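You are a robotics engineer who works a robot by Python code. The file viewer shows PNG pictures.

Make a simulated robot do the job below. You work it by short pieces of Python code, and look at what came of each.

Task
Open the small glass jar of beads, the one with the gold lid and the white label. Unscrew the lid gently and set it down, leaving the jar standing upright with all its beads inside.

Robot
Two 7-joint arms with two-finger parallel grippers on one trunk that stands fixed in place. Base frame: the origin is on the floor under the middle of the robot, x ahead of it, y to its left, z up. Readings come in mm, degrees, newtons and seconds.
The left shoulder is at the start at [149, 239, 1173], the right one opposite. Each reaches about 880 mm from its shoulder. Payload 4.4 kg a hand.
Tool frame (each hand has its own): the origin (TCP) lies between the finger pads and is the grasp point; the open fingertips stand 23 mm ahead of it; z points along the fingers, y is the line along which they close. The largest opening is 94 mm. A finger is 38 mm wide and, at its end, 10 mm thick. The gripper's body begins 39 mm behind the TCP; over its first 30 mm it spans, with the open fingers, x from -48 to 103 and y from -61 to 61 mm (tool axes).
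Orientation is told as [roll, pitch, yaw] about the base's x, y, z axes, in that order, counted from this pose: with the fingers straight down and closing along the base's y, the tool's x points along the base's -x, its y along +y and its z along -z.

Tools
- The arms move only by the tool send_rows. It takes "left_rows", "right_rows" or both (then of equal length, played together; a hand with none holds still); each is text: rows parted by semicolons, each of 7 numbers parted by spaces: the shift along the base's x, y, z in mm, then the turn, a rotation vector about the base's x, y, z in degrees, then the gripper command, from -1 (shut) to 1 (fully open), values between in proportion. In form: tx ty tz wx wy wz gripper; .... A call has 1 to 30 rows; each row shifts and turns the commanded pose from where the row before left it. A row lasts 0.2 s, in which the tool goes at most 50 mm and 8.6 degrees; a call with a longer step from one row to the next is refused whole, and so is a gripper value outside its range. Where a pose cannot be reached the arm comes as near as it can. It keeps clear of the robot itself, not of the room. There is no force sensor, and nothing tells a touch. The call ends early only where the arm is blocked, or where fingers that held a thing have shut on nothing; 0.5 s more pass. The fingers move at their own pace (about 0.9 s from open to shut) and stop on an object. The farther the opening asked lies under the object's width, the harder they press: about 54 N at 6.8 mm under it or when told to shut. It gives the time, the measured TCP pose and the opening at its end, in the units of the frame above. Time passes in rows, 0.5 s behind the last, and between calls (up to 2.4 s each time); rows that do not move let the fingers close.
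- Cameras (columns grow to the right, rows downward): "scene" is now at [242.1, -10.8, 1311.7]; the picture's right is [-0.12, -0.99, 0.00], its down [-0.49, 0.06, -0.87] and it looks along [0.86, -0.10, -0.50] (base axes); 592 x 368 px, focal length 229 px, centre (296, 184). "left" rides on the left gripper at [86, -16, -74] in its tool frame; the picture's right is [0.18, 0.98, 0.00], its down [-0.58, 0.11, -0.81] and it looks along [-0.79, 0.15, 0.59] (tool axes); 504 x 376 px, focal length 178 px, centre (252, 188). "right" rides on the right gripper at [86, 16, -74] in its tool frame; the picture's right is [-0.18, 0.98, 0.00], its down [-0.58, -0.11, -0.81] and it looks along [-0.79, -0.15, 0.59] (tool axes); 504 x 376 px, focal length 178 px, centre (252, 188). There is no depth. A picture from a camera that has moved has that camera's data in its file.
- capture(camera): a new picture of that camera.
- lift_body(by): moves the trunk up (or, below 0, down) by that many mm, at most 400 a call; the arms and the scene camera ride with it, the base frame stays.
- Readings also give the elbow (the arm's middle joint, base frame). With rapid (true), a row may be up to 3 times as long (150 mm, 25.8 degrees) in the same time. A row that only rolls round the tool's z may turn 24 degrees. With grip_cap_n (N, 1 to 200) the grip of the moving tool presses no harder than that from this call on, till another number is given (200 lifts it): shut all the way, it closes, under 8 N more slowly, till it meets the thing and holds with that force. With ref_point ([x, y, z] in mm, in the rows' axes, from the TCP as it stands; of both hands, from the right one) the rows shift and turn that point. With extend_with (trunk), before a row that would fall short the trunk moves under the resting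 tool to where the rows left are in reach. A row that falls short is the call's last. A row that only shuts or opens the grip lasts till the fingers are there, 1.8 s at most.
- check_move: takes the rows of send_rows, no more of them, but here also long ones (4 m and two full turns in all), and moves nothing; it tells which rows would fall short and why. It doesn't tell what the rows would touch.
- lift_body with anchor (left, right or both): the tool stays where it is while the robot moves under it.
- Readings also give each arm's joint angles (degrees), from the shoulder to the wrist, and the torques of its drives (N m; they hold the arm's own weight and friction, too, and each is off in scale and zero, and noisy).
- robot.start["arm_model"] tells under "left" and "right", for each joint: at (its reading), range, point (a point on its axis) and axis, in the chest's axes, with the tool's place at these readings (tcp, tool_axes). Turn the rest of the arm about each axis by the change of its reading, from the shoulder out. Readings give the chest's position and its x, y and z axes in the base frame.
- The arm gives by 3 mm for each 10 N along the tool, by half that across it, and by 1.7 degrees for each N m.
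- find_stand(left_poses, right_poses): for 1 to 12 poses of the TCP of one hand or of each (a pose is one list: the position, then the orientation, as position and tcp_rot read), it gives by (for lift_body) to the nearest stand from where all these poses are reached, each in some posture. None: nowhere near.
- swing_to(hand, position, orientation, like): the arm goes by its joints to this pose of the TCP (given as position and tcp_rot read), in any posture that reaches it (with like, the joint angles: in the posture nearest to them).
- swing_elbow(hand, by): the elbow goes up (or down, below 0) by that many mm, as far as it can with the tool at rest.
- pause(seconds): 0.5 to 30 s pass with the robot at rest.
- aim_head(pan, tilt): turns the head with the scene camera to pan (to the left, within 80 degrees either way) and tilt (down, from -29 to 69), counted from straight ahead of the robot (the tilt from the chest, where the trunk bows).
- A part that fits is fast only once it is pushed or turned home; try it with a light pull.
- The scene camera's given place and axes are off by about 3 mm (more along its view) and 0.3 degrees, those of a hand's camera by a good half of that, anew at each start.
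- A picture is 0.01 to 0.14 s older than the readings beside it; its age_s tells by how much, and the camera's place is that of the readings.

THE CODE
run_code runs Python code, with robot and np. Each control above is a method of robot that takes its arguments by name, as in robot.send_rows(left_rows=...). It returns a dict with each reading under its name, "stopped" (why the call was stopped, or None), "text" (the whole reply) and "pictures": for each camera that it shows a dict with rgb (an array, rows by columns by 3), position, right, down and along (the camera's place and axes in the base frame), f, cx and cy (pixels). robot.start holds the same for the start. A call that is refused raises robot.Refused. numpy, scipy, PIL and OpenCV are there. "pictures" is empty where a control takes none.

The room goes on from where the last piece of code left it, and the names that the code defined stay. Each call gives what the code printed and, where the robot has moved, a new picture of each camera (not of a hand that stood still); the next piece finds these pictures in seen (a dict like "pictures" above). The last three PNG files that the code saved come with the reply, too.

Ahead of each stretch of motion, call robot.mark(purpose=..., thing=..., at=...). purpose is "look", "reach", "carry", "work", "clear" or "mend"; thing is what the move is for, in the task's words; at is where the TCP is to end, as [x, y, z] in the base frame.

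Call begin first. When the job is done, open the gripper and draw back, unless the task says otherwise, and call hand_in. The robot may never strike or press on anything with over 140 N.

Request:
begin()

```text
The code runs in /workdir/runs/start0.
time: 0.0
left_position: [494.3, 300.1, 1201.0]
left_tcp_rot: [0.0, 0.0, 0.0]
left_finger_gap: 94.1
left_joint angles: [80.7, 87.3, -30.3, 123.2, 113.0, -110.0, 62.0]
left_joint torques: [15.65, 11.11, 8.82, -3.96, -0.07, -0.11, -0.13]
left_elbow: [322.0, 570.2, 1232.4]
right_position: [445.5, -110.6, 1174.2]
right_tcp_rot: [-0.1, 0.0, -0.1]
right_finger_gap: 94.0
right_joint angles: [97.2, 57.4, -42.9, 131.0, -68.3, 108.7, -80.7]
right_joint torques: [18.57, 6.23, 8.35, -2.41, 0.04, 0.03, -0.02]
right_elbow: [469.9, -434.6, 1213.5]
trunk travel left (down, up): [-176.0, 213.0]
chest position: [104.6, 0.6, 1168.1]
chest axes: [[0.9581, -0.0002, -0.2865], [0.0002, 1.0, 0.0], [0.2865, -0.0001, 0.9581]]
head pan, tilt: [-6.8, 29.7]
at 0 s; pictures: scene, right, left
```

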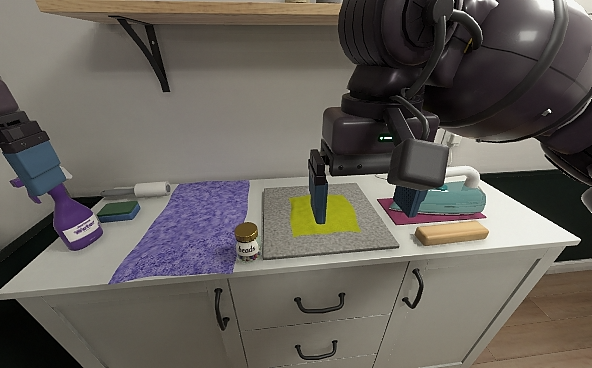

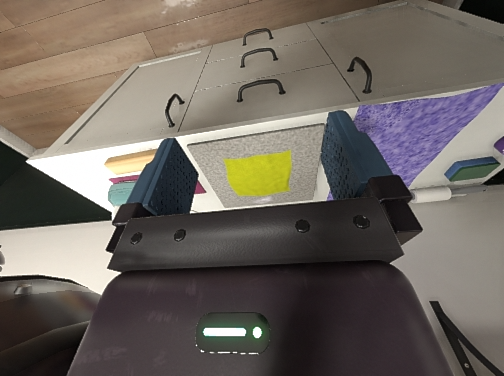

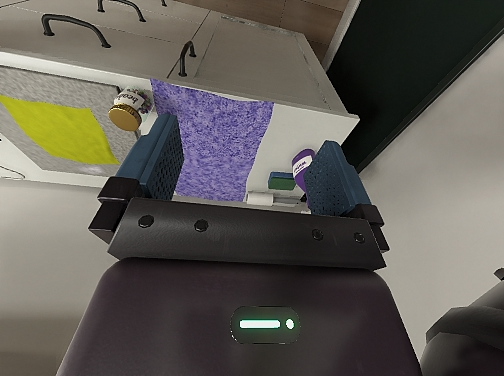

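```python
from PIL import Image
import json
S=robot.start
print(S.keys())
P=S['pictures']
for k,v in P.items():
    print(k,{a:(b if a!='rgb' else b.shape) for a,b in v.items()})
print(S['arm_model'])
def crop(p,box,sc,name):
    im=Image.fromarray(p['rgb']).crop(box); im=im.resize((im.width*sc,im.height*sc),Image.BICUBIC); im.save(name)
crop(P['scene'],(216,205,286,275),12,'a.png')
crop(P['left'],(90,70,170,150),10,'b.png')
crop(P['scene'],(0,130,592,368),3,'c.png')
```

```text
dict_keys(['stopped', 'text', 'time', 'left_position', 'left_tcp_rot', 'left_finger_gap', 'left_joint angles', 'left_joint torques', 'left_elbow', 'right_position', 'right_tcp_rot', 'right_finger_gap', 'right_joint angles', 'right_joint torques', 'right_elbow', 'trunk travel left (down, up)', 'chest position', 'chest axes', 'head pan, tilt', 'pictures', 'arm_model'])
scene {'position': array([ 242.1,  -10.8, 1311.7]), 'right': array([-0.1186, -0.9929,  0.    ]), 'down': array([-0.4921,  0.0588, -0.8685]), 'along': array([ 0.8624, -0.103 , -0.4956]), 'f': 228.8, 'cx': 296.0, 'cy': 184.0, 'age_s': 0.022, 'rgb': (368, 592, 3)}
right {'position': array([ 359.8,  -94.5, 1247.6]), 'right': array([1.843e-01, 9.829e-01, 8.000e-04]), 'down': array([ 0.5813, -0.1098,  0.8063]), 'along': array([ 0.7925, -0.1481, -0.5915]), 'f': 178.3, 'cx': 252.0, 'cy': 188.0, 'age_s': 0.032, 'rgb': (376, 504, 3)}
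left {'position': array([ 407.9,  284.2, 1277.1]), 'right': array([-1.845e-01,  9.828e-01, -5.000e-04]), 'down': array([0.5807, 0.1094, 0.8067]), 'along': array([ 0.7929,  0.1486, -0.5909]), 'f': 178.3, 'cx': 252.0, 'cy': 188.0, 'age_s': 0.036, 'rgb': (376, 504, 3)}
{'left': {'at': [80.67, 87.31, -30.26, 123.19, 112.99, -110.01, 62.01], 'range': [[-66.0, 170.0], [-23.0, 147.0], [-147.0, 147.0], [2.0, 144.0], [-164.0, 164.0], [-115.0, 115.0], [-172.0, 172.0]], 'point': [[20.0, 170.8, 0.0], [41.6, 239.4, 17.5], [79.3, 342.1, 42.8], [186.5, 569.4, 123.7], [241.8, 495.1, 191.9], [318.2, 300.1, 298.6], [333.9, 300.1, 245.9]], 'axis': [[0.0, -0.9553, -0.2955], [0.1621, -0.2916, 0.9427], [-0.3356, -0.9147, -0.2252], [0.7198, -0.0948, -0.6877], [-0.3248, 0.8295, -0.4543], [-0.8459, -0.4696, -0.2527], [-0.2863, 0.0002, 0.9581]], 'slides': [False, False, False, False, False, False, False], 'tcp': [364.5, 300.1, 143.4], 'tool_axes': [[-0.9581, -0.0003, -0.2863], [-0.0003, 1.0, -0.0003], [0.2863, -0.0002, -0.9581]]}, 'right': {'at': [97.23, 57.39, -42.87, 131.03, -68.33, 108.65, -80.67], 'range': [[-66.0, 170.0], [-23.0, 147.0], [-147.0, 147.0], [2.0, 144.0], [-164.0, 164.0], [-115.0, 115.0], [-172.0, 172.0]], 'point': [[20.0, -170.8, 0.0], [41.7, -237.5, 23.5], [126.8, -303.6, 55.2], [336.2, -434.7, 148.1], [335.1, -330.2, 196.3], [279.1, -110.5, 257.9], [294.9, -110.5, 205.2]], 'axis': [[0.0, -0.9553, 0.2955], [0.1259, -0.2932, -0.9477], [0.7577, -0.5883, 0.2826], [-0.555, -0.3529, 0.7533], [-0.2383, 0.935, 0.2625], [-0.9456, -0.1618, -0.2822], [0.286, -0.0002, -0.9582]], 'slides': [False, False, False, False, False, False, False], 'tcp': [325.5, -110.5, 102.7], 'tool_axes': [[-0.9582, 0.0003, -0.286], [0.0003, 1.0, -0.0001], [0.286, -0.0002, -0.9582]]}}
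at 0 s; pictures: a.png, b.png, c.png
```

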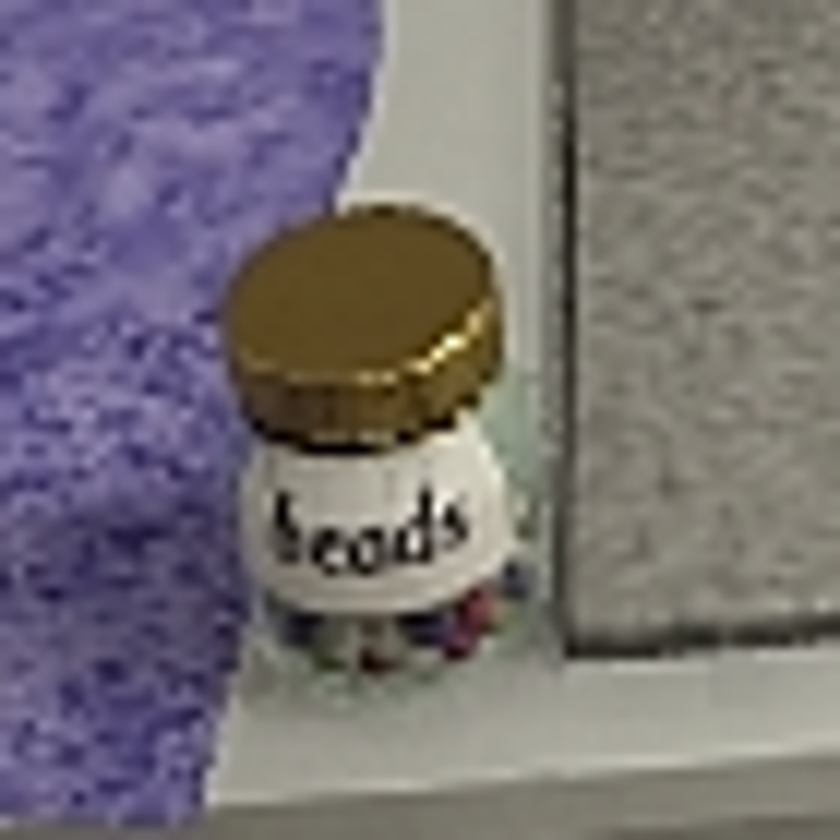

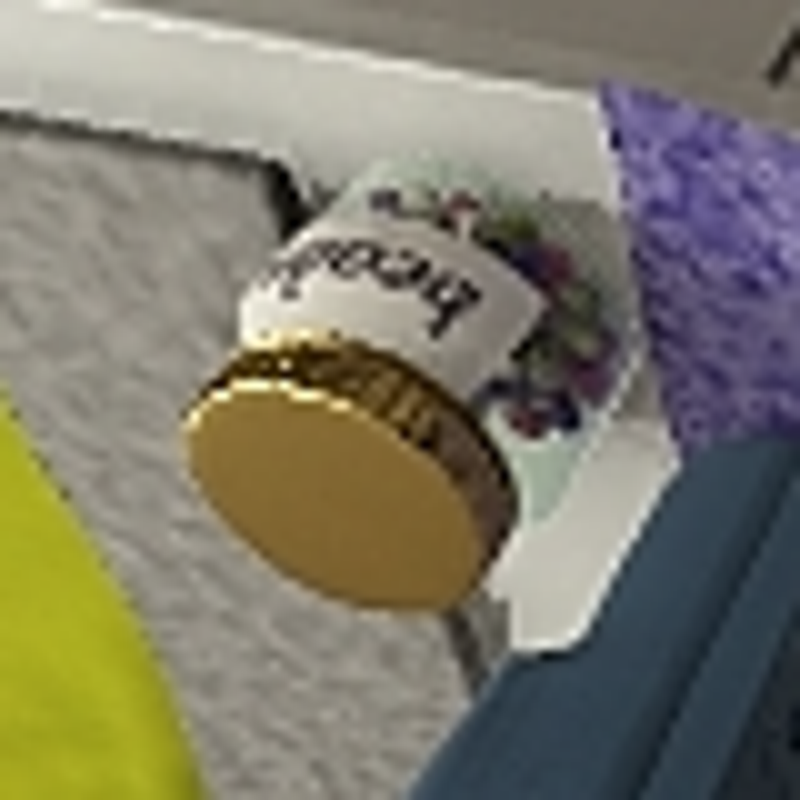

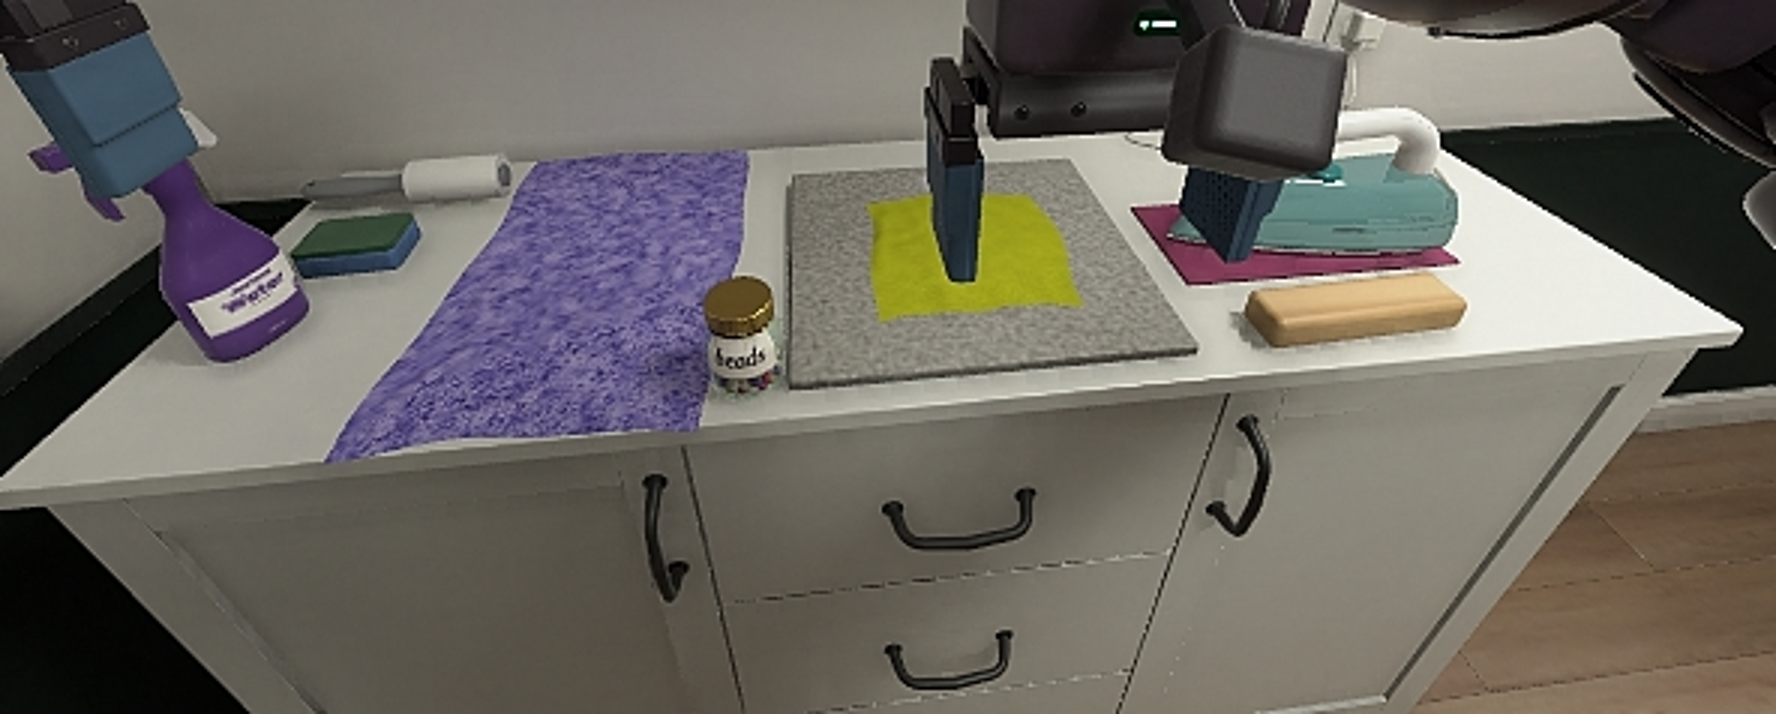

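```python
def ray(p,u,v):
    d=p['along']+p['right']*(u-p['cx'])/p['f']+p['down']*(v-p['cy'])/p['f']
    return np.array(p['position'],float),d/np.linalg.norm(d)
def tri(*rs):
    A=np.zeros((3,3));b=np.zeros(3)
    for o,d in rs:
        M=np.eye(3)-np.outer(d,d);A+=M;b+=M@o
    x=np.linalg.solve(A,b)
    return x.round(1),[round(float(np.linalg.norm(np.cross(x-o,d))),1) for o,d in rs]
def onz(p,u,v,z):
    o,d=ray(p,u,v);return (o+d*(z-o[2])/d[2]).round(1)
def proj(p,X):
    X=np.atleast_2d(X)-p['position'];z=X@p['along']
    return np.c_[p['cx']+p['f']*(X@p['right'])/z,p['cy']+p['f']*(X@p['down'])/z]
sc,le,ri=P['scene'],P['left'],P['right']
print('lid',tri(ray(sc,246,229.3),ray(le,123.5,119.8)))
print('matcorner',tri(ray(sc,216+568/12,205+655/12),ray(le,90+28,70+16)))
print('cloth corner',tri(ray(sc,216+200/12,205+825/12),ray(le,90+60,70+8)))
crop(sc,(250,170,410,270),7,'a.png')
crop(ri,(170,110,340,220),7,'b.png')
crop(le,(0,50,300,210),4,'c.png')
```

```text
lid (array([672.4,  58.9, 944.3]), [3.4, 3.4])
matcorner (array([648.6,  23.9, 862.3]), [4.1, 4.1])
cloth corner (array([620.1,  96.2, 856.6]), [3.4, 3.4])
at 0 s; pictures: a.png, b.png, c.png
```

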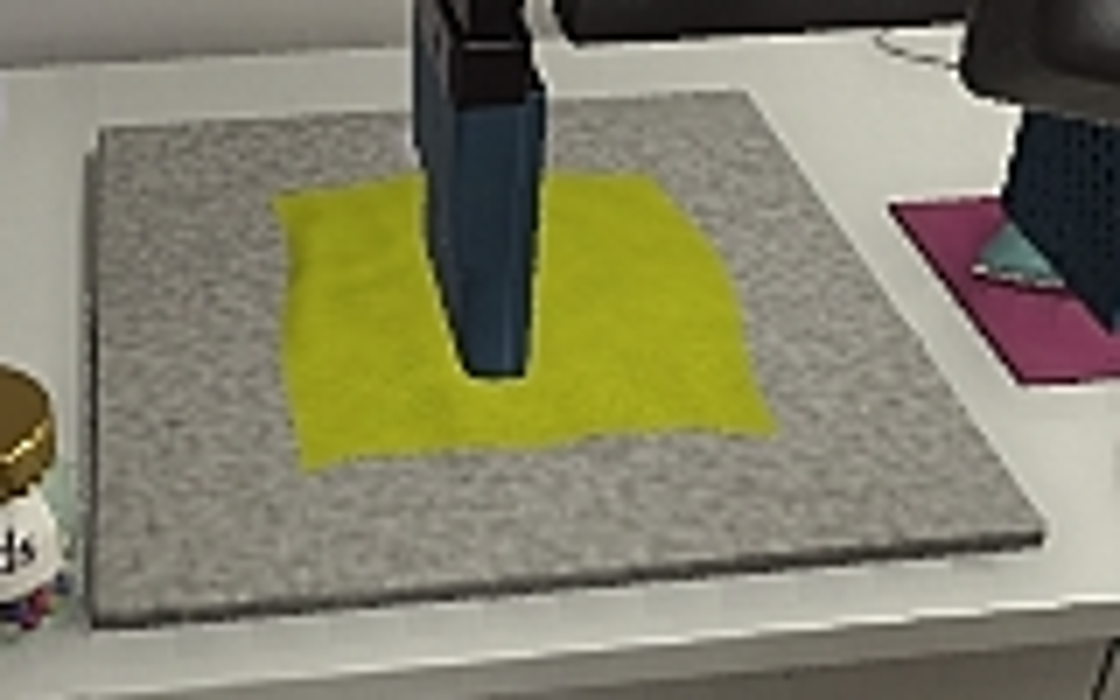

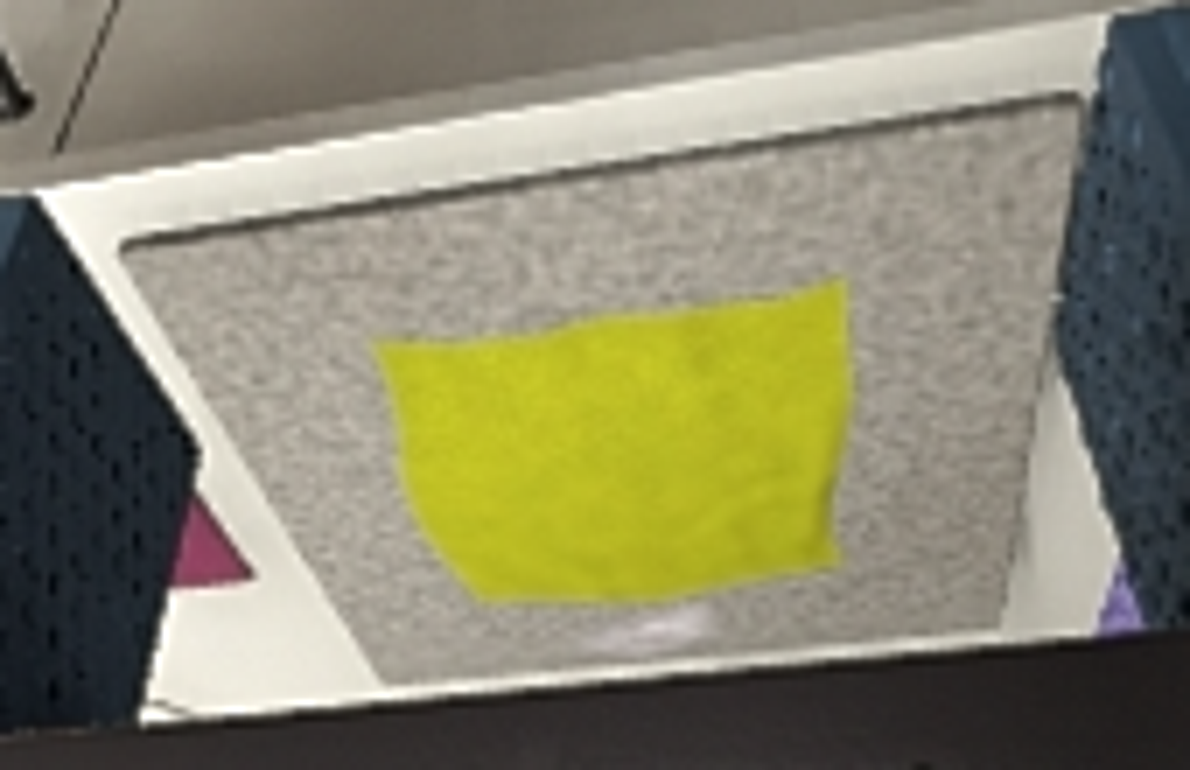

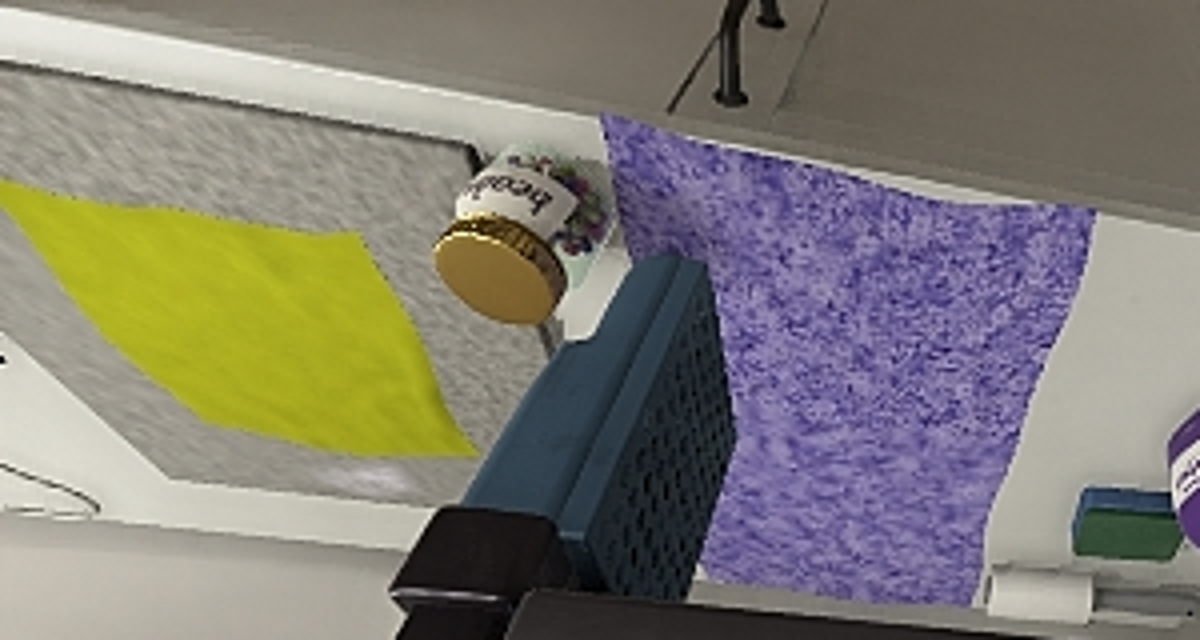

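```python
fs=lambda x,y:(250+x/7,170+y/7)
fr=lambda x,y:(170+x/7,110+y/7)
fl=lambda x,y:(x/4,50+y/4)
pts={'yl_front':(fs(303,472),fr(846,277),fl(360,234)),
'yl_back':(fs(274,196),fr(839,566),fl(481,457)),
'yr_front':(fs(777,432),fr(374,342),None),
'yr_back':(fs(652,175),fr(480,602),fl(205,421)),
'mat_fl_top':(fs(95,616),fr(1081,101),fl(466,148)),
'mat_fr_top':(fs(1043,529),fr(120,252),None),
'mat_br':(fs(748,91),None,fl(168,478)),
'pink':(fs(888,205),fr(257,577),None),
'cloth_fl':((327/3,130+461/3),None,fl(1097,210)),
'cloth_fr':((216+200/12,205+825/12),None,fl(600,113)),
}
for k,(a,b,c) in pts.items():
    rs=[ray(p,*x) for p,x in zip((sc,ri,le),(a,b,c)) if x]
    print(k,tri(*rs), tri(ray(ri,*b),ray(le,*c)) if b and c else '')
```

```text
yl_front (array([706.2, -54.1, 875.1]), [5.6, 3.7, 2.1]) (array([704.1, -50.9, 875.5]), [0.2, 0.2])
yl_back (array([902.2, -60.4, 875.1]), [6.1, 3.9, 2.9]) (array([898.5, -56.7, 876.1]), [0.8, 0.8])
yr_front (array([ 654. , -221.7,  928.4]), [0.6, 0.6]) 
yr_back (array([ 896.3, -250.3,  877. ]), [6.1, 4.3, 3.0]) (array([ 891.8, -244.6,  879. ]), [1.2, 1.2])
mat_fl_top (array([643.1,  26.3, 873.4]), [6.5, 3.6, 3.2]) (array([641.2,  29.3, 872.8]), [0.1, 0.1])
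mat_fr_top (array([ 605.2, -296. ,  920.9]), [1.1, 1.1]) 
mat_br (array([ 990.8, -341.1,  866.6]), [2.6, 2.6]) 
pink (array([ 734.5, -292. ,  965.7]), [0.1, 0.1]) 
cloth_fl (array([627.7, 377. , 851.6]), [6.1, 6.1]) 
cloth_fr (array([620.5,  96.1, 856.4]), [3.2, 3.2])
at 0 s; pictures: none, as the robot has not moved
```

```python
from scipy.optimize import least_squares
from scipy.spatial.transform import Rotation as Rot
pts['lid']=((246,229.3),None,(123.5,119.8))
names=list(pts)
def corr(p,c):
    R=Rot.from_rotvec(np.radians(c[3:])).as_matrix()
    q=dict(p);q['position']=p['position']+c[:3]
    for a in('right','down','along'):q[a]=R@p[a]
    return q
X0=[]
for k in names:
    X0.append(tri(*[ray(p,*x) for p,x in zip((sc,ri,le),pts[k]) if x])[0])
def res(v):
    cs=v[:18].reshape(3,6);X=v[18:-2].reshape(-1,3);zm,zc=v[-2:]
    r=[]
    cams=[corr(p,c) for p,c in zip((sc,ri,le),cs)]
    for k,x in zip(names,X):
        for p,o in zip(cams,pts[k]):
            if o:r+=list((proj(p,x)[0]-o)/0.4)
        if k[0]=='y':r.append((x[2]-zm-1)/1.5)
        if k[:3]=='mat':r.append((x[2]-zm)/1)
        if k[:5]=='cloth':r.append((x[2]-zc-1)/1.5)
        if k=='pink':r.append((x[2]-zc-3)/2)
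    for c,s in zip(cs,(1,.6,.6)):
        r+=list(c[:3]/(3*s))+list(c[3:]/(.3*s))
    return np.array(r)
f=least_squares(res,np.r_[np.zeros(18),np.ravel(X0),874,862])
print(f.cost,f.x[:18].reshape(3,6).round(2),f.x[-2:])
for k,x in zip(names,f.x[18:-2].reshape(-1,3)):print(k,x.round(1))
CS=f.x[:18].reshape(3,6)
sc2,ri2,le2=[corr(p,c) for p,c in zip((sc,ri,le),CS)]
from PIL import ImageDraw
def overlay(p,box,s,circles,name,extra=None):
    im=Image.fromarray(p['rgb']).crop(box); im=im.resize((im.width*s,im.height*s),Image.BICUBIC);d=ImageDraw.Draw(im)
    t=np.linspace(0,2*np.pi,60)
    for (x,y,z,r) in circles:
        uv=(proj(p,np.c_[x+r*np.cos(t),y+r*np.sin(t),z+0*t])-box[:2])*s
        for u,v in uv:d.ellipse((u-1,v-1,u+1,v+1),fill='red')
    if extra is not None:
        for u,v in (proj(p,extra)-box[:2])*s:d.ellipse((u-2,v-2,u+2,v+2),fill='cyan')
    im.save(name)
L=f.x[18:-2].reshape(-1,3)[-1];zc=f.x[-1]
C=[(L[0],L[1],L[2],27),(L[0],L[1],L[2]-16,27),(L[0],L[1],zc,31)]
overlay(sc2,(216,205,286,275),12,C,'a.png');overlay(le2,(90,70,170,150),10,C,'b.png')
```

```text
8.843403903807207 [[-4.53  2.47  1.48  0.29  0.19  0.36]
 [ 1.07  0.   -0.31  0.    0.03 -0.05]
 [ 0.56 -0.9  -0.22 -0.01 -0.03 -0.04]] [875.04184088 862.01738704]
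yl_front [704.1 -51.4 875.9]
yl_back [898.3 -57.3 876.3]
yr_front [ 703.3 -242.4  876.1]
yr_back [ 893.3 -247.   877.2]
mat_fl_top [641.1  28.7 874.5]
mat_fr_top [ 641.2 -322.6  875.1]
mat_br [ 974.8 -326.   874.9]
pink [ 869.2 -362.8  865.1]
cloth_fl [617.6 375.3 862.8]
cloth_fr [613.6 100.7 863.2]
lid [664.4  64.3 950.2]
at 0 s; pictures: a.png, b.png
```

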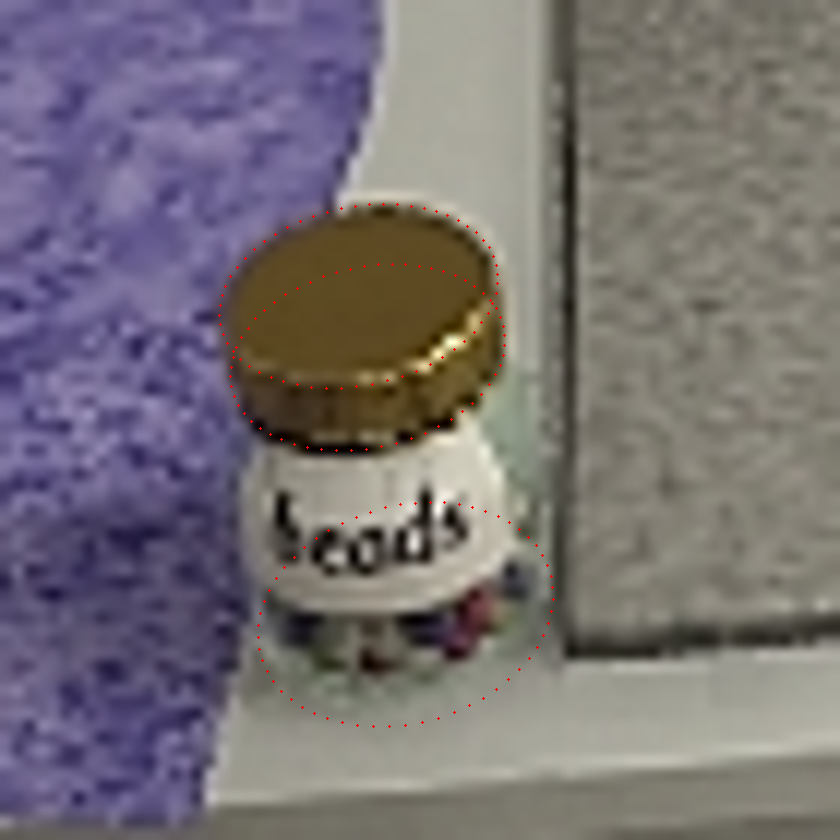

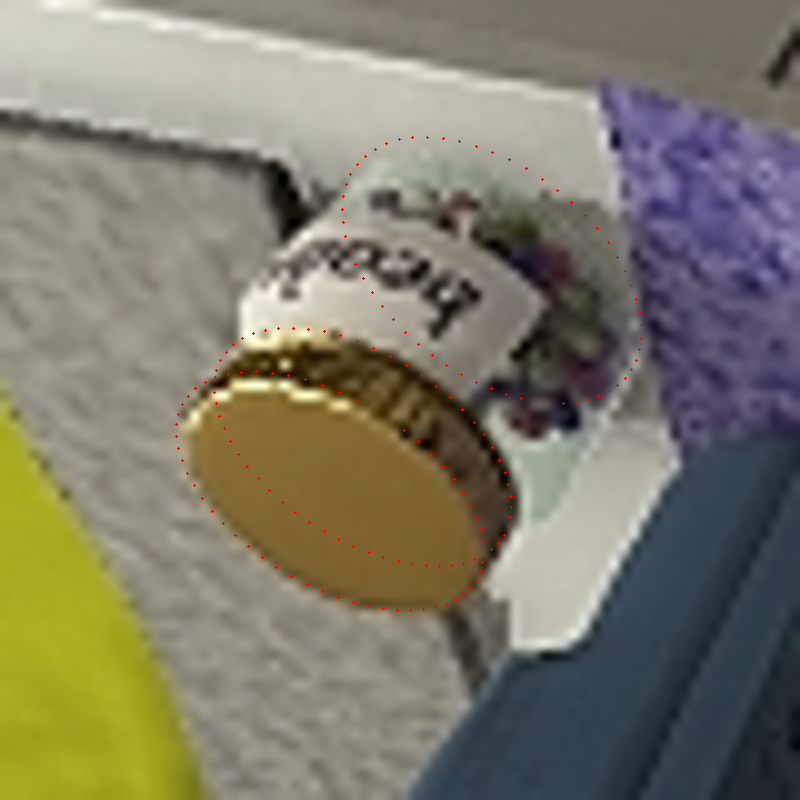

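```python
R0=np.diag([-1.,1,-1])
def RM(rpy): return Rot.from_euler('xyz',rpy,degrees=True)
def toolR(rpy): return RM(rpy).as_matrix()@R0
def fmt(rows): return '; '.join(' '.join('%.3f'%x for x in r) for r in rows)
def prof(n,ramp=3):
    w=np.array([min(1,(i+1)/(ramp+1),(n-i)/(ramp+1)) for i in range(n)]);return w/w.sum()
def seg(dp,dw,g,n,ramp=3):
    return [list(np.array(dp,float)*w)+list(np.array(dw,float)*w)+[g] for w in prof(n,ramp)]
th=np.radians(15);appr=np.array([np.cos(th),0,-np.sin(th)])
J=np.array([664.4,64.3])
Lg=np.array([J[0]-9.7,J[1],904]);Lpre=Lg-75*appr
print(Lpre)
lrows=seg(Lpre-np.array(S['left_position']),[0,-75,0],1,30,5)
Rpre=np.array([J[0],J[1],1050])
rrows=seg(Rpre-np.array(S['right_position']),[0,0,-230],1,30,2)
print(robot.check_move(left_rows=fmt(lrows),right_rows=fmt(rrows)))
print(robot.check_move(left_rows=fmt([list(Lpre-np.array(S['left_position']))+[0,-75,0,1],list(75*appr)+[0,0,0,1]]))['text'])
d=Rpre-np.array(S['right_position'])
for extra in (30,45,60,75):
    print(extra,robot.check_move(right_rows=fmt([list(d/2)+[0,0,-115,1]]*2+[[0,0,-92,0,0,-extra,1]]))['text'])
for k,uv in {'cloth edge':[(249.3,181),(248.5,205),(246,218)],'mat edge':[(262.3,192),(262,225)],'front':[(150,280),(300,267),(450,253.5)]}.items():
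    print(k,[onz(sc2,*x,862) for x in uv])
print('door handle top',tri(ray(sc2,655/3,130+482/3),ray(le2,*fl(731,98))))
```

```text
[582.25556303  64.3        923.41142838]
{'stopped': None, 'text': 'every row is in reach', 'every row is in reach': '', 'pictures': {}}
every row is in reach
30 every row is in reach
45 every row is in reach
60 every row is in reach
75 every row is in reach
cloth edge [array([1063.4,   90.8,  862. ]), array([893.1,  82.8, 862. ]), array([822.3,  86. , 862. ])]
mat edge [array([972.1,  37.2, 862. ]), array([782.4,  35.4, 862. ])]
front [array([618.2, 287.8, 862. ]), array([614.6, -58.6, 862. ]), array([ 612.1, -447.9,  862. ])]
door handle top (array([627.6, 149.1, 787.7]), [0.3, 0.3])
at 0 s; pictures: scene
```

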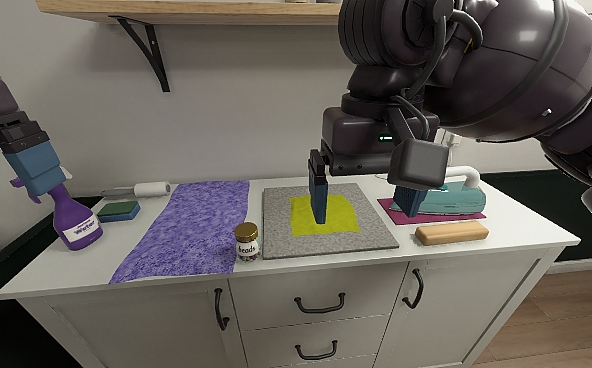

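```python
for extra in (90,110,130):
    print(extra,robot.check_move(right_rows=fmt([list(d/2)+[0,0,-115,1]]*2+[[0,0,-92,0,0,-extra,1]]))['text'])
print(robot.check_move(right_rows=fmt([list(d/2)+[0,0,-115,1]]*2+[[0,0,-92,0,0,-40,1]]+[[0,0,0,0,0,20,1]]*20))['text'])
import cv2
def topview(p,z,name,xr=(580,1080),yr=(-700,500),s=1.3):
    xs=np.arange(xr[1],xr[0],-1/s);ys=np.arange(yr[1],yr[0],-1/s)
    X,Y=np.meshgrid(xs,ys,indexing='ij')
    uv=proj(p,np.c_[X.ravel(),Y.ravel(),np.full(X.size,z)]).astype(np.float32)-.5
    im=Image.fromarray(cv2.remap(p['rgb'],uv[:,0].reshape(X.shape),uv[:,1].reshape(X.shape),cv2.INTER_CUBIC));dr=ImageDraw.Draw(im)
    for x in range(600,xr[1],100):
        for y in range(int(np.ceil(yr[0]/100))*100,yr[1],100):
            u,v=(yr[1]-y)*s,(xr[1]-x)*s;dr.ellipse((u-2,v-2,u+2,v+2),fill='red');dr.text((u+3,v),f'{x},{y}',fill='red')
    im.save(name)
topview(sc2,862,'a.png')
crop(sc,(290,60,470,240),5,'b.png')
```

```text
90 right hand would fall short: row 3 (row 3: the arm would meet the robot's body; short by 13.0 mm and 12.0 degrees; another posture of the arm reaches the last pose; with extend_with the robot looks for a place from which the rows are in reach)
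110 right hand would fall short: row 3 (row 3: the arm would meet the robot's body; short by 26.0 mm and 31.0 degrees; another posture of the arm reaches the last pose; with extend_with the robot looks for a place from which the rows are in reach)
130 right hand would fall short: row 3 (row 3: the arm would meet the robot's body; short by 35.0 mm and 50.0 degrees; another posture of the arm reaches the last pose; with extend_with the robot looks for a place from which the rows are in reach)
right hand would fall short: row 20, 21, 22, 23 (row 20: joint 7 at its end (1 is at the shoulder); short by 0.0 mm and 6.0 degrees; another posture of the arm reaches the last pose; with extend_with the robot looks for a place from which the rows are in reach)
at 0 s; pictures: scene, a.png, b.png
```

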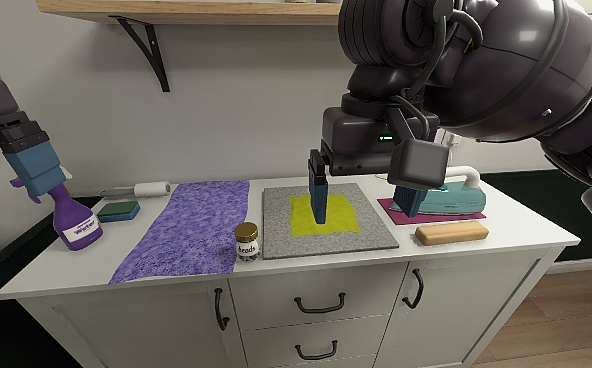

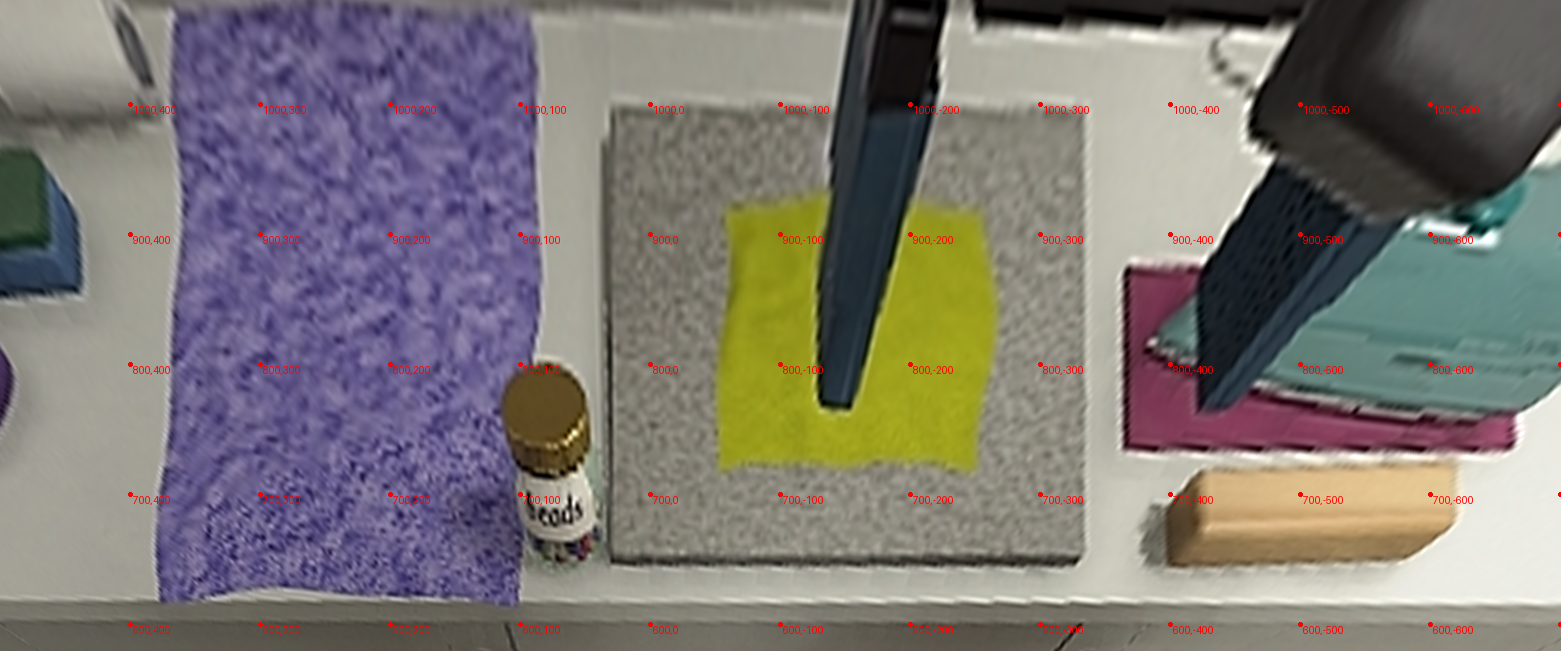

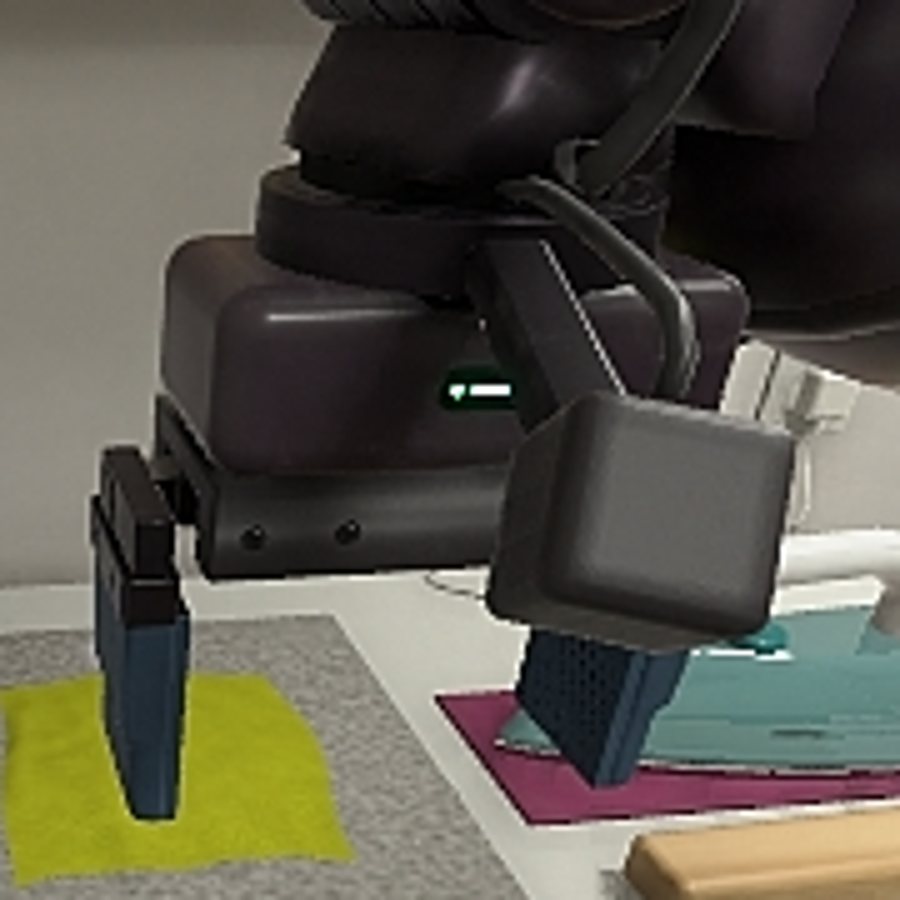

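```python
th=np.radians(8);appr=np.array([np.cos(th),0,-np.sin(th)])
Lg=np.array([J[0]-10,J[1],901]);Lpre=Lg-62*appr
Rpre=np.array([J[0],J[1],1035])
lrows=seg(Lpre-np.array(S['left_position']),[0,-82,0],1,30,5)
rrows=[list((Rpre-np.array(S['right_position']))*a)+[0,0,-238*b,0.55] for a,b in zip(prof(30,5),prof(30,2))]
c=robot.check_move(left_rows=fmt(lrows),right_rows=fmt(rrows));print(c['text'])
if 'every row' in c['text']:
    robot.mark(purpose='reach',thing='small glass jar of beads and its gold lid',at=[float(x) for x in Lg])
    r=robot.send_rows(left_rows=fmt(lrows),right_rows=fmt(rrows));print(r['text'])
```

```text
every row is in reach
time: 6.5
left_position: [591.8, 63.5, 908.4]
left_tcp_rot: [0.5, -82.1, -0.5]
left_finger_gap: 94.1
left_joint angles: [64.2, 42.0, -78.0, 120.9, -29.0, -92.1, 94.8]
left_joint torques: [19.62, 6.78, 8.98, 5.5, -1.06, -0.25, -0.11]
left_elbow: [422.7, 406.1, 975.8]
right_position: [666.3, 64.8, 1033.4]
right_tcp_rot: [0.2, 0.1, 121.9]
right_finger_gap: 73.0
right_joint angles: [109.9, 30.5, -80.4, 78.9, -83.0, 85.7, 129.3]
right_joint torques: [27.6, 7.41, 10.96, -1.32, 0.07, 0.17, -0.14]
right_elbow: [525.2, -249.9, 1219.3]
left joints allow a turn about the tool's z of: [340.0, -140.0]
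right joints allow a turn about the tool's z of: [40.0, -300.0]
trunk travel left (down, up): [-176.0, 213.0]
chest position: [105.0, 0.8, 1167.8]
chest axes: [[0.9578, 0.0, -0.2876], [0.0, 1.0, -0.0001], [0.2876, 0.0001, 0.9578]]
head pan, tilt: [-6.8, 29.7]
at 6 s; pictures: scene, right, left
```

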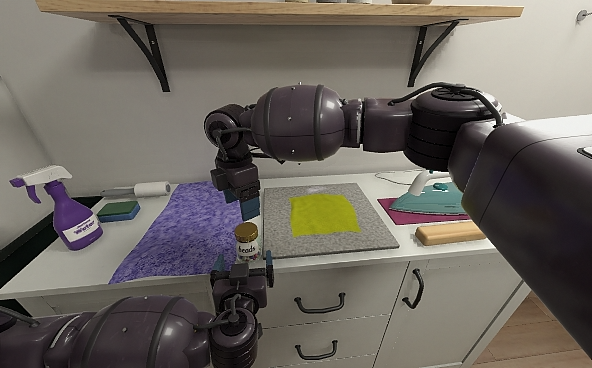

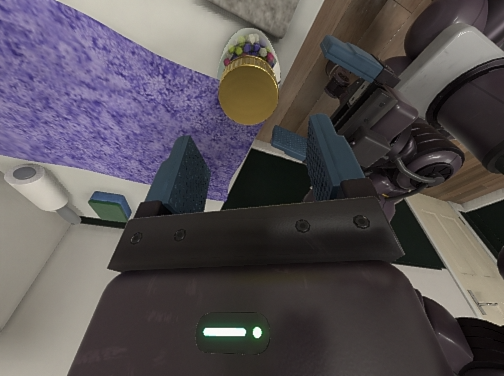

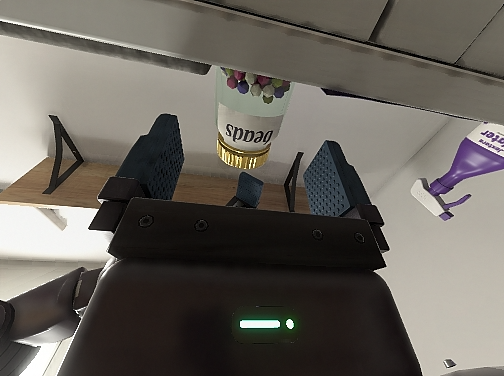

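```python
A=dict(seen)
for k in A: print(k,A[k]['position'],A[k]['along'],A[k]['age_s'])
rr=robot.capture(camera='right');print(rr['text'])
C=[(L[0],L[1],L[2],26.5),(L[0],L[1],L[2]-16,26.5),(L[0],L[1],zc,30),(L[0],L[1],920,30)]
overlay(A['right'],(195,15,305,135),8,C,'a.png');overlay(A['left'],(190,55,310,180),8,C,'b.png')
crop(A['right'],(260,10,470,200),5,'c.png')
```

```text
scene [ 242.6  -10.6 1311.3] [ 0.8623 -0.1029 -0.4958] 0.031
right [ 699.6  -17.2 1108.3] [-0.2925  0.7486 -0.595 ] 0.041
left [506.4  48.6 833.6] [0.6947 0.1481 0.7039] 0.045
taken
at 6 s; pictures: a.png, b.png, c.png
```

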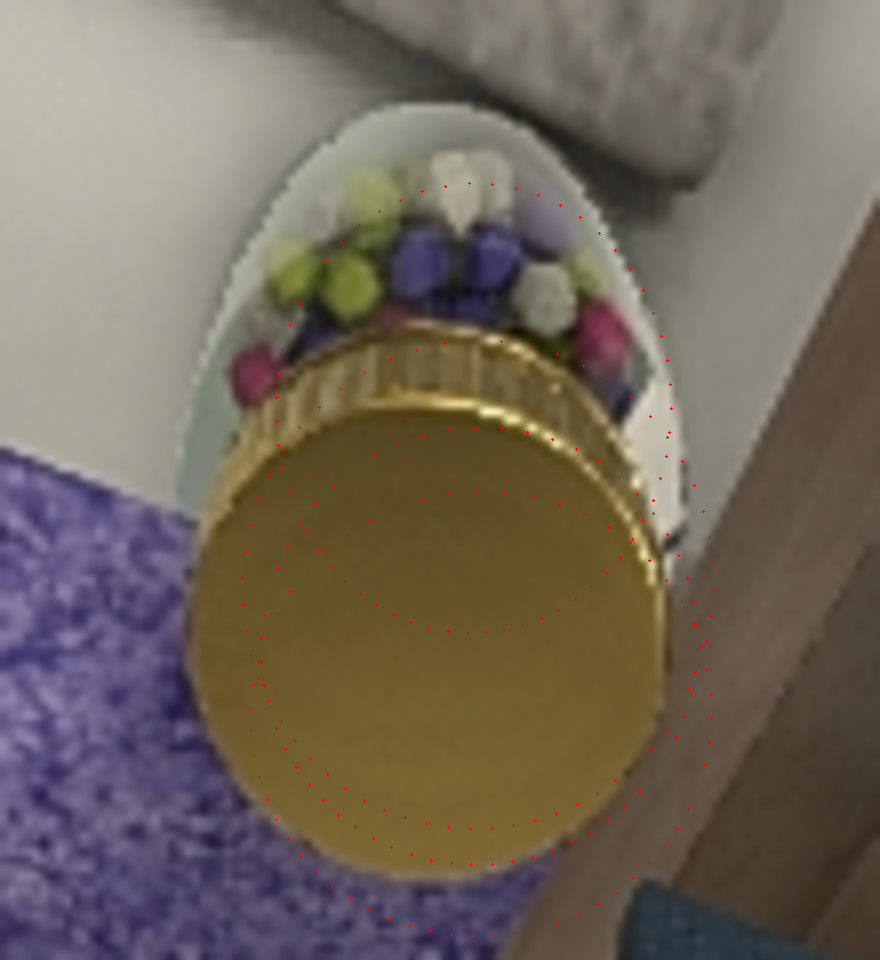

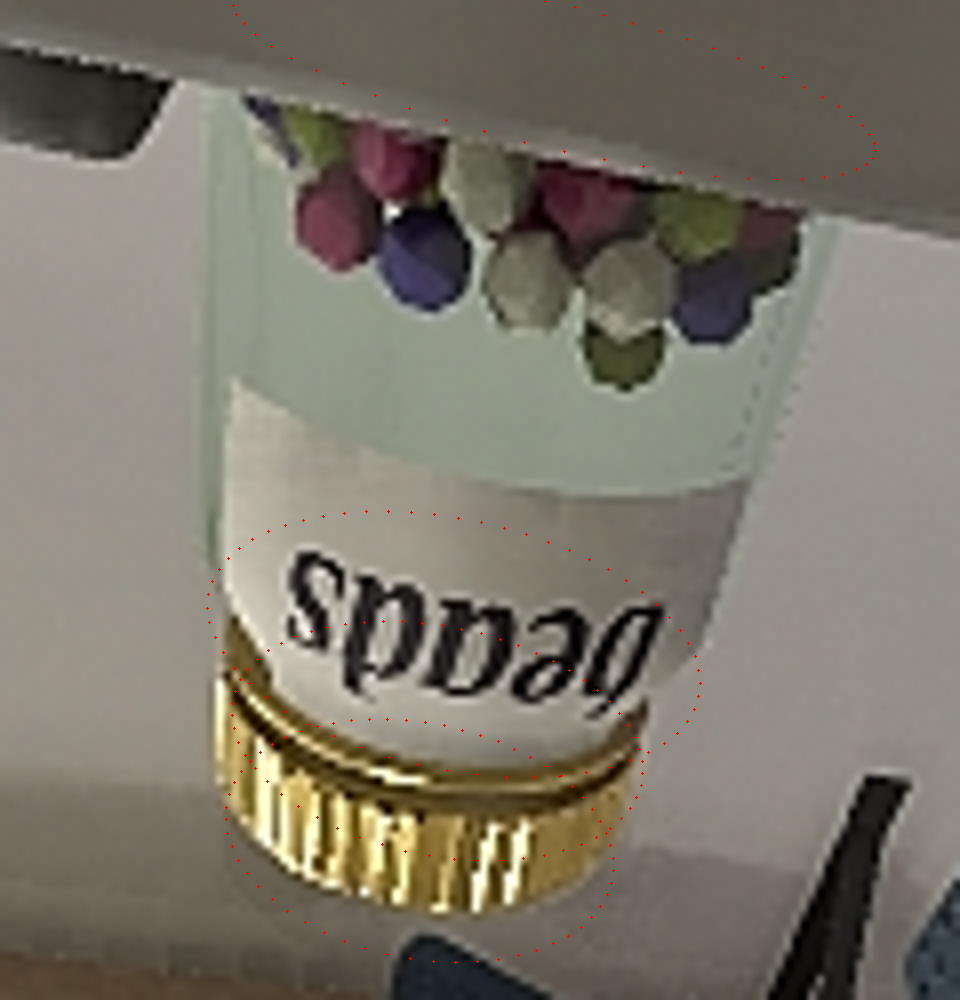

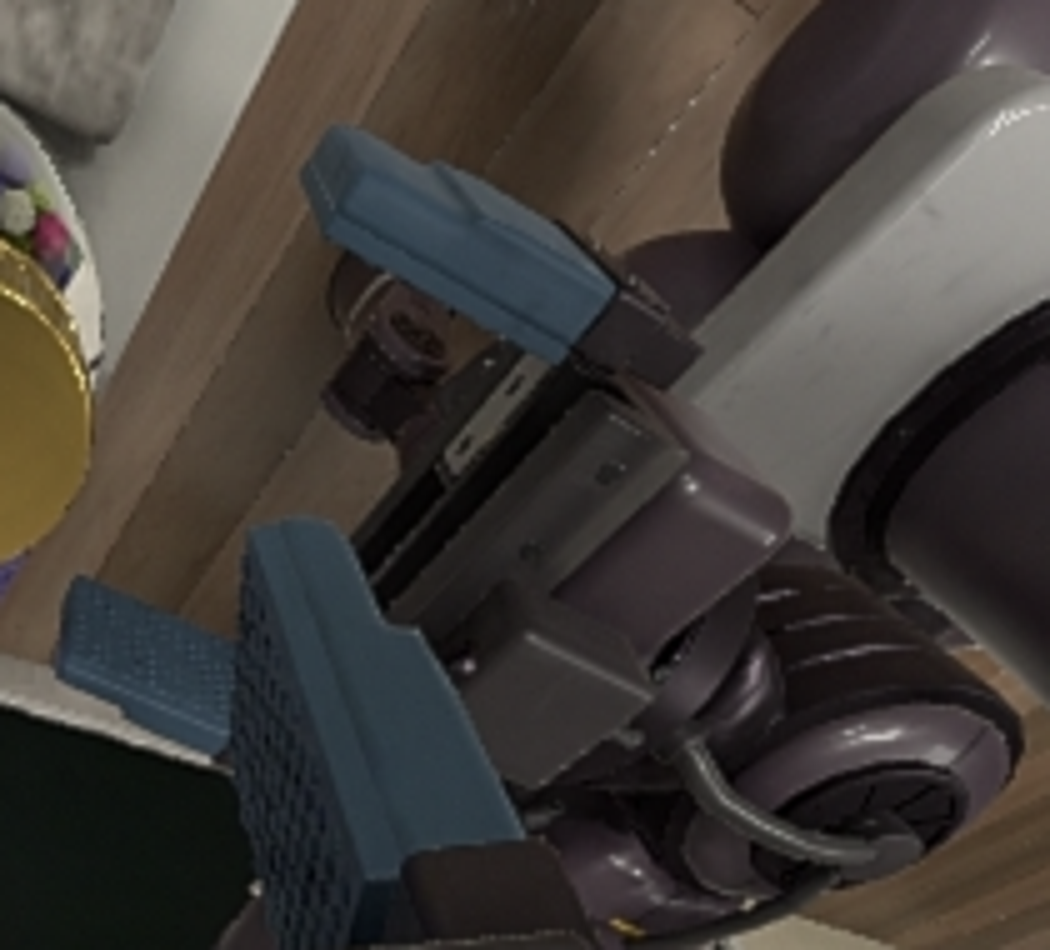

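```python
def corr2(p,c):
    B=np.c_[p['right'],p['down'],p['along']]
    return corr(p,np.r_[B@c[:3],B@c[3:]])
ga=lambda l:np.array(l)/8+(195,15)
gb=lambda l:np.array(l)/8+(190,55)
obs=[('R','top',ga([(186,640),(200,725),(250,805),(320,860),(425,882),(520,862),(600,808),(650,730),(667,640),(430,397),(320,420),(550,430)])),
('R','bot',ga([(430,320),(340,338),(270,388),(520,338),(590,385)])),
('R','base',ga([(430,101),(350,122),(290,175),(510,122),(570,180)])),
('L','top',gb([(225,805),(260,848),(330,888),(400,908),(470,912),(540,897),(600,858)])),
('L','bot',gb([(300,765),(400,808),(480,818),(560,808),(620,775)]))]
sil=[('L',gb([(205,100),(199,300),(196,500),(840,225),(770,440),(705,640)])),('R',ga([(190,390),(222,290),(640,295),(675,400)]))]
tt=np.linspace(0,2*np.pi,1441)
def cdist(p,c,pts_):
    uv=proj(p,np.c_[c[0]+c[3]*np.cos(tt),c[1]+c[3]*np.sin(tt),c[2]+0*tt]);out=[]
    for q in pts_:
        i=np.argmin(((uv[:-1]-q)**2).sum(1));t=uv[i+1]-uv[i];t/=np.linalg.norm(t);e=q-uv[i];out.append(t[0]*e[1]-t[1]*e[0])
    return np.array(out)
def res2(v):
    cs=v[:18].reshape(3,6);zm,zc,hl,rl,rj,xe=v[18:24];X=v[24:].reshape(-1,3);Lc=X[-1]
    r=[]
    cams=[corr2(p,c) for p,c in zip((sc,ri,le),cs)]
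    cc={'R':corr2(A['right'],cs[1]),'L':corr2(A['left'],cs[2])}
    for k,x in zip(names,X):
        for p,o in zip(cams,pts[k]):
            if o:r+=list((proj(p,x)[0]-o)/0.5)
        if k[0]=='y':r.append((x[2]-zm-1)/1.5)
        if k[:3]=='mat':r.append((x[2]-zm)/1)
        if k[:5]=='cloth':r.append((x[2]-zc-1)/1.5)
        if k=='pink':r.append((x[2]-zc-3)/2)
    cir={'top':(*Lc,rl),'bot':(Lc[0],Lc[1],Lc[2]-hl,rl),'base':(Lc[0],Lc[1],zc+1,rj)}
    for c,k,q in obs:r+=list(cdist(cc[c],cir[k],q)/0.5)
    for c,q in sil:
        for u in q:
            o,d=ray(cc[c],*u);n=np.array([-d[1],d[0]]);n/=np.linalg.norm(n);r.append((abs(n@(Lc[:2]-o[:2]))-rj)/0.6)
    for p,u in((cc['L'],gb([(300,103)])[0]),(cc['L'],gb([(900,228)])[0]),(cc['R'],ga([(800,345)])[0]),(cc['R'],ga([(720,490)])[0]),(cams[2],(90+50,70+7.2))):
        o,d=ray(p,*u);n=np.array([-d[2],d[0]]);n/=np.linalg.norm(n);r.append(n@(np.array([xe,zc])-o[[0,2]])/1.0)
    for c,s in zip(cs,(1,.55,.55)):
        r+=list(c[:3]/(np.array([2.5,2.5,4])*s))+list(c[3:]/(.3*s))
    return np.array(r)
f2=least_squares(res2,np.r_[np.zeros(18),874,862,16,26.5,30,614,f.x[18:-2]])
print(f2.cost,f2.x[:18].reshape(3,6).round(2),f2.x[18:24].round(1),f2.x[-3:])
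sd=np.sqrt(np.diag(np.linalg.inv(f2.jac.T@f2.jac)));print(sd[18:24].round(1),sd[-3:].round(1))
for k,x in zip(names,f2.x[24:].reshape(-1,3)):print(k,x.round(1))
CS=f2.x[:18].reshape(3,6);zm,zc,hl,rl,rj,xe=f2.x[18:24];L=f2.x[-3:]
C=[(L[0],L[1],L[2],rl),(L[0],L[1],L[2]-hl,rl),(L[0],L[1],zc,rj),(L[0],L[1],917,rj)]
overlay(corr2(A['right'],CS[1]),(195,15,305,135),8,C,'a.png');overlay(corr2(A['left'],CS[2]),(190,55,310,180),8,C,'b.png')
TL=toolR(r['left_tcp_rot']);pl=np.array(r['left_position'])
ex=[pl+TL@np.array(q) for q in [(x,y,23) for x in(-19,-10,0,10,19) for y in(-47,47)]+[(x,y,z) for x,z in((-28,-39),(-48,-69)) for y in range(-50,51,10)]]
overlay(corr2(A['right'],CS[1]),(260,10,470,200),5,[],'c.png',np.array(ex))
```

```text
50.693350650706954 [[-1.11  0.67 -3.28 -0.09 -0.55  0.  ]
 [ 1.5   2.6   3.05 -0.   -0.07  0.06]
 [-0.16 -0.16  1.67 -0.23  0.   -0.17]] [874.9 861.2  15.7  27.5  31.2 621.3] [670.00831006  63.0069915  947.53018364]
[2.2 1.3 0.4 0.2 0.3 0.8] [0.7 0.7 1. ]
yl_front [707.9 -51.2 875.8]
yl_back [903.3 -57.1 876.1]
yr_front [ 707.3 -242.6  876. ]
yr_back [ 898.8 -247.6  876.8]
mat_fl_top [644.5  29.1 874.5]
mat_fr_top [ 645. -323.  875.]
mat_br [ 981.1 -327.   874.9]
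pink [ 875.  -363.9  864.2]
cloth_fl [620.3 376.1 862. ]
cloth_fr [617.2 100.9 862.2]
lid [670.   63.  947.5]
at 6 s; pictures: a.png, b.png, c.png
```

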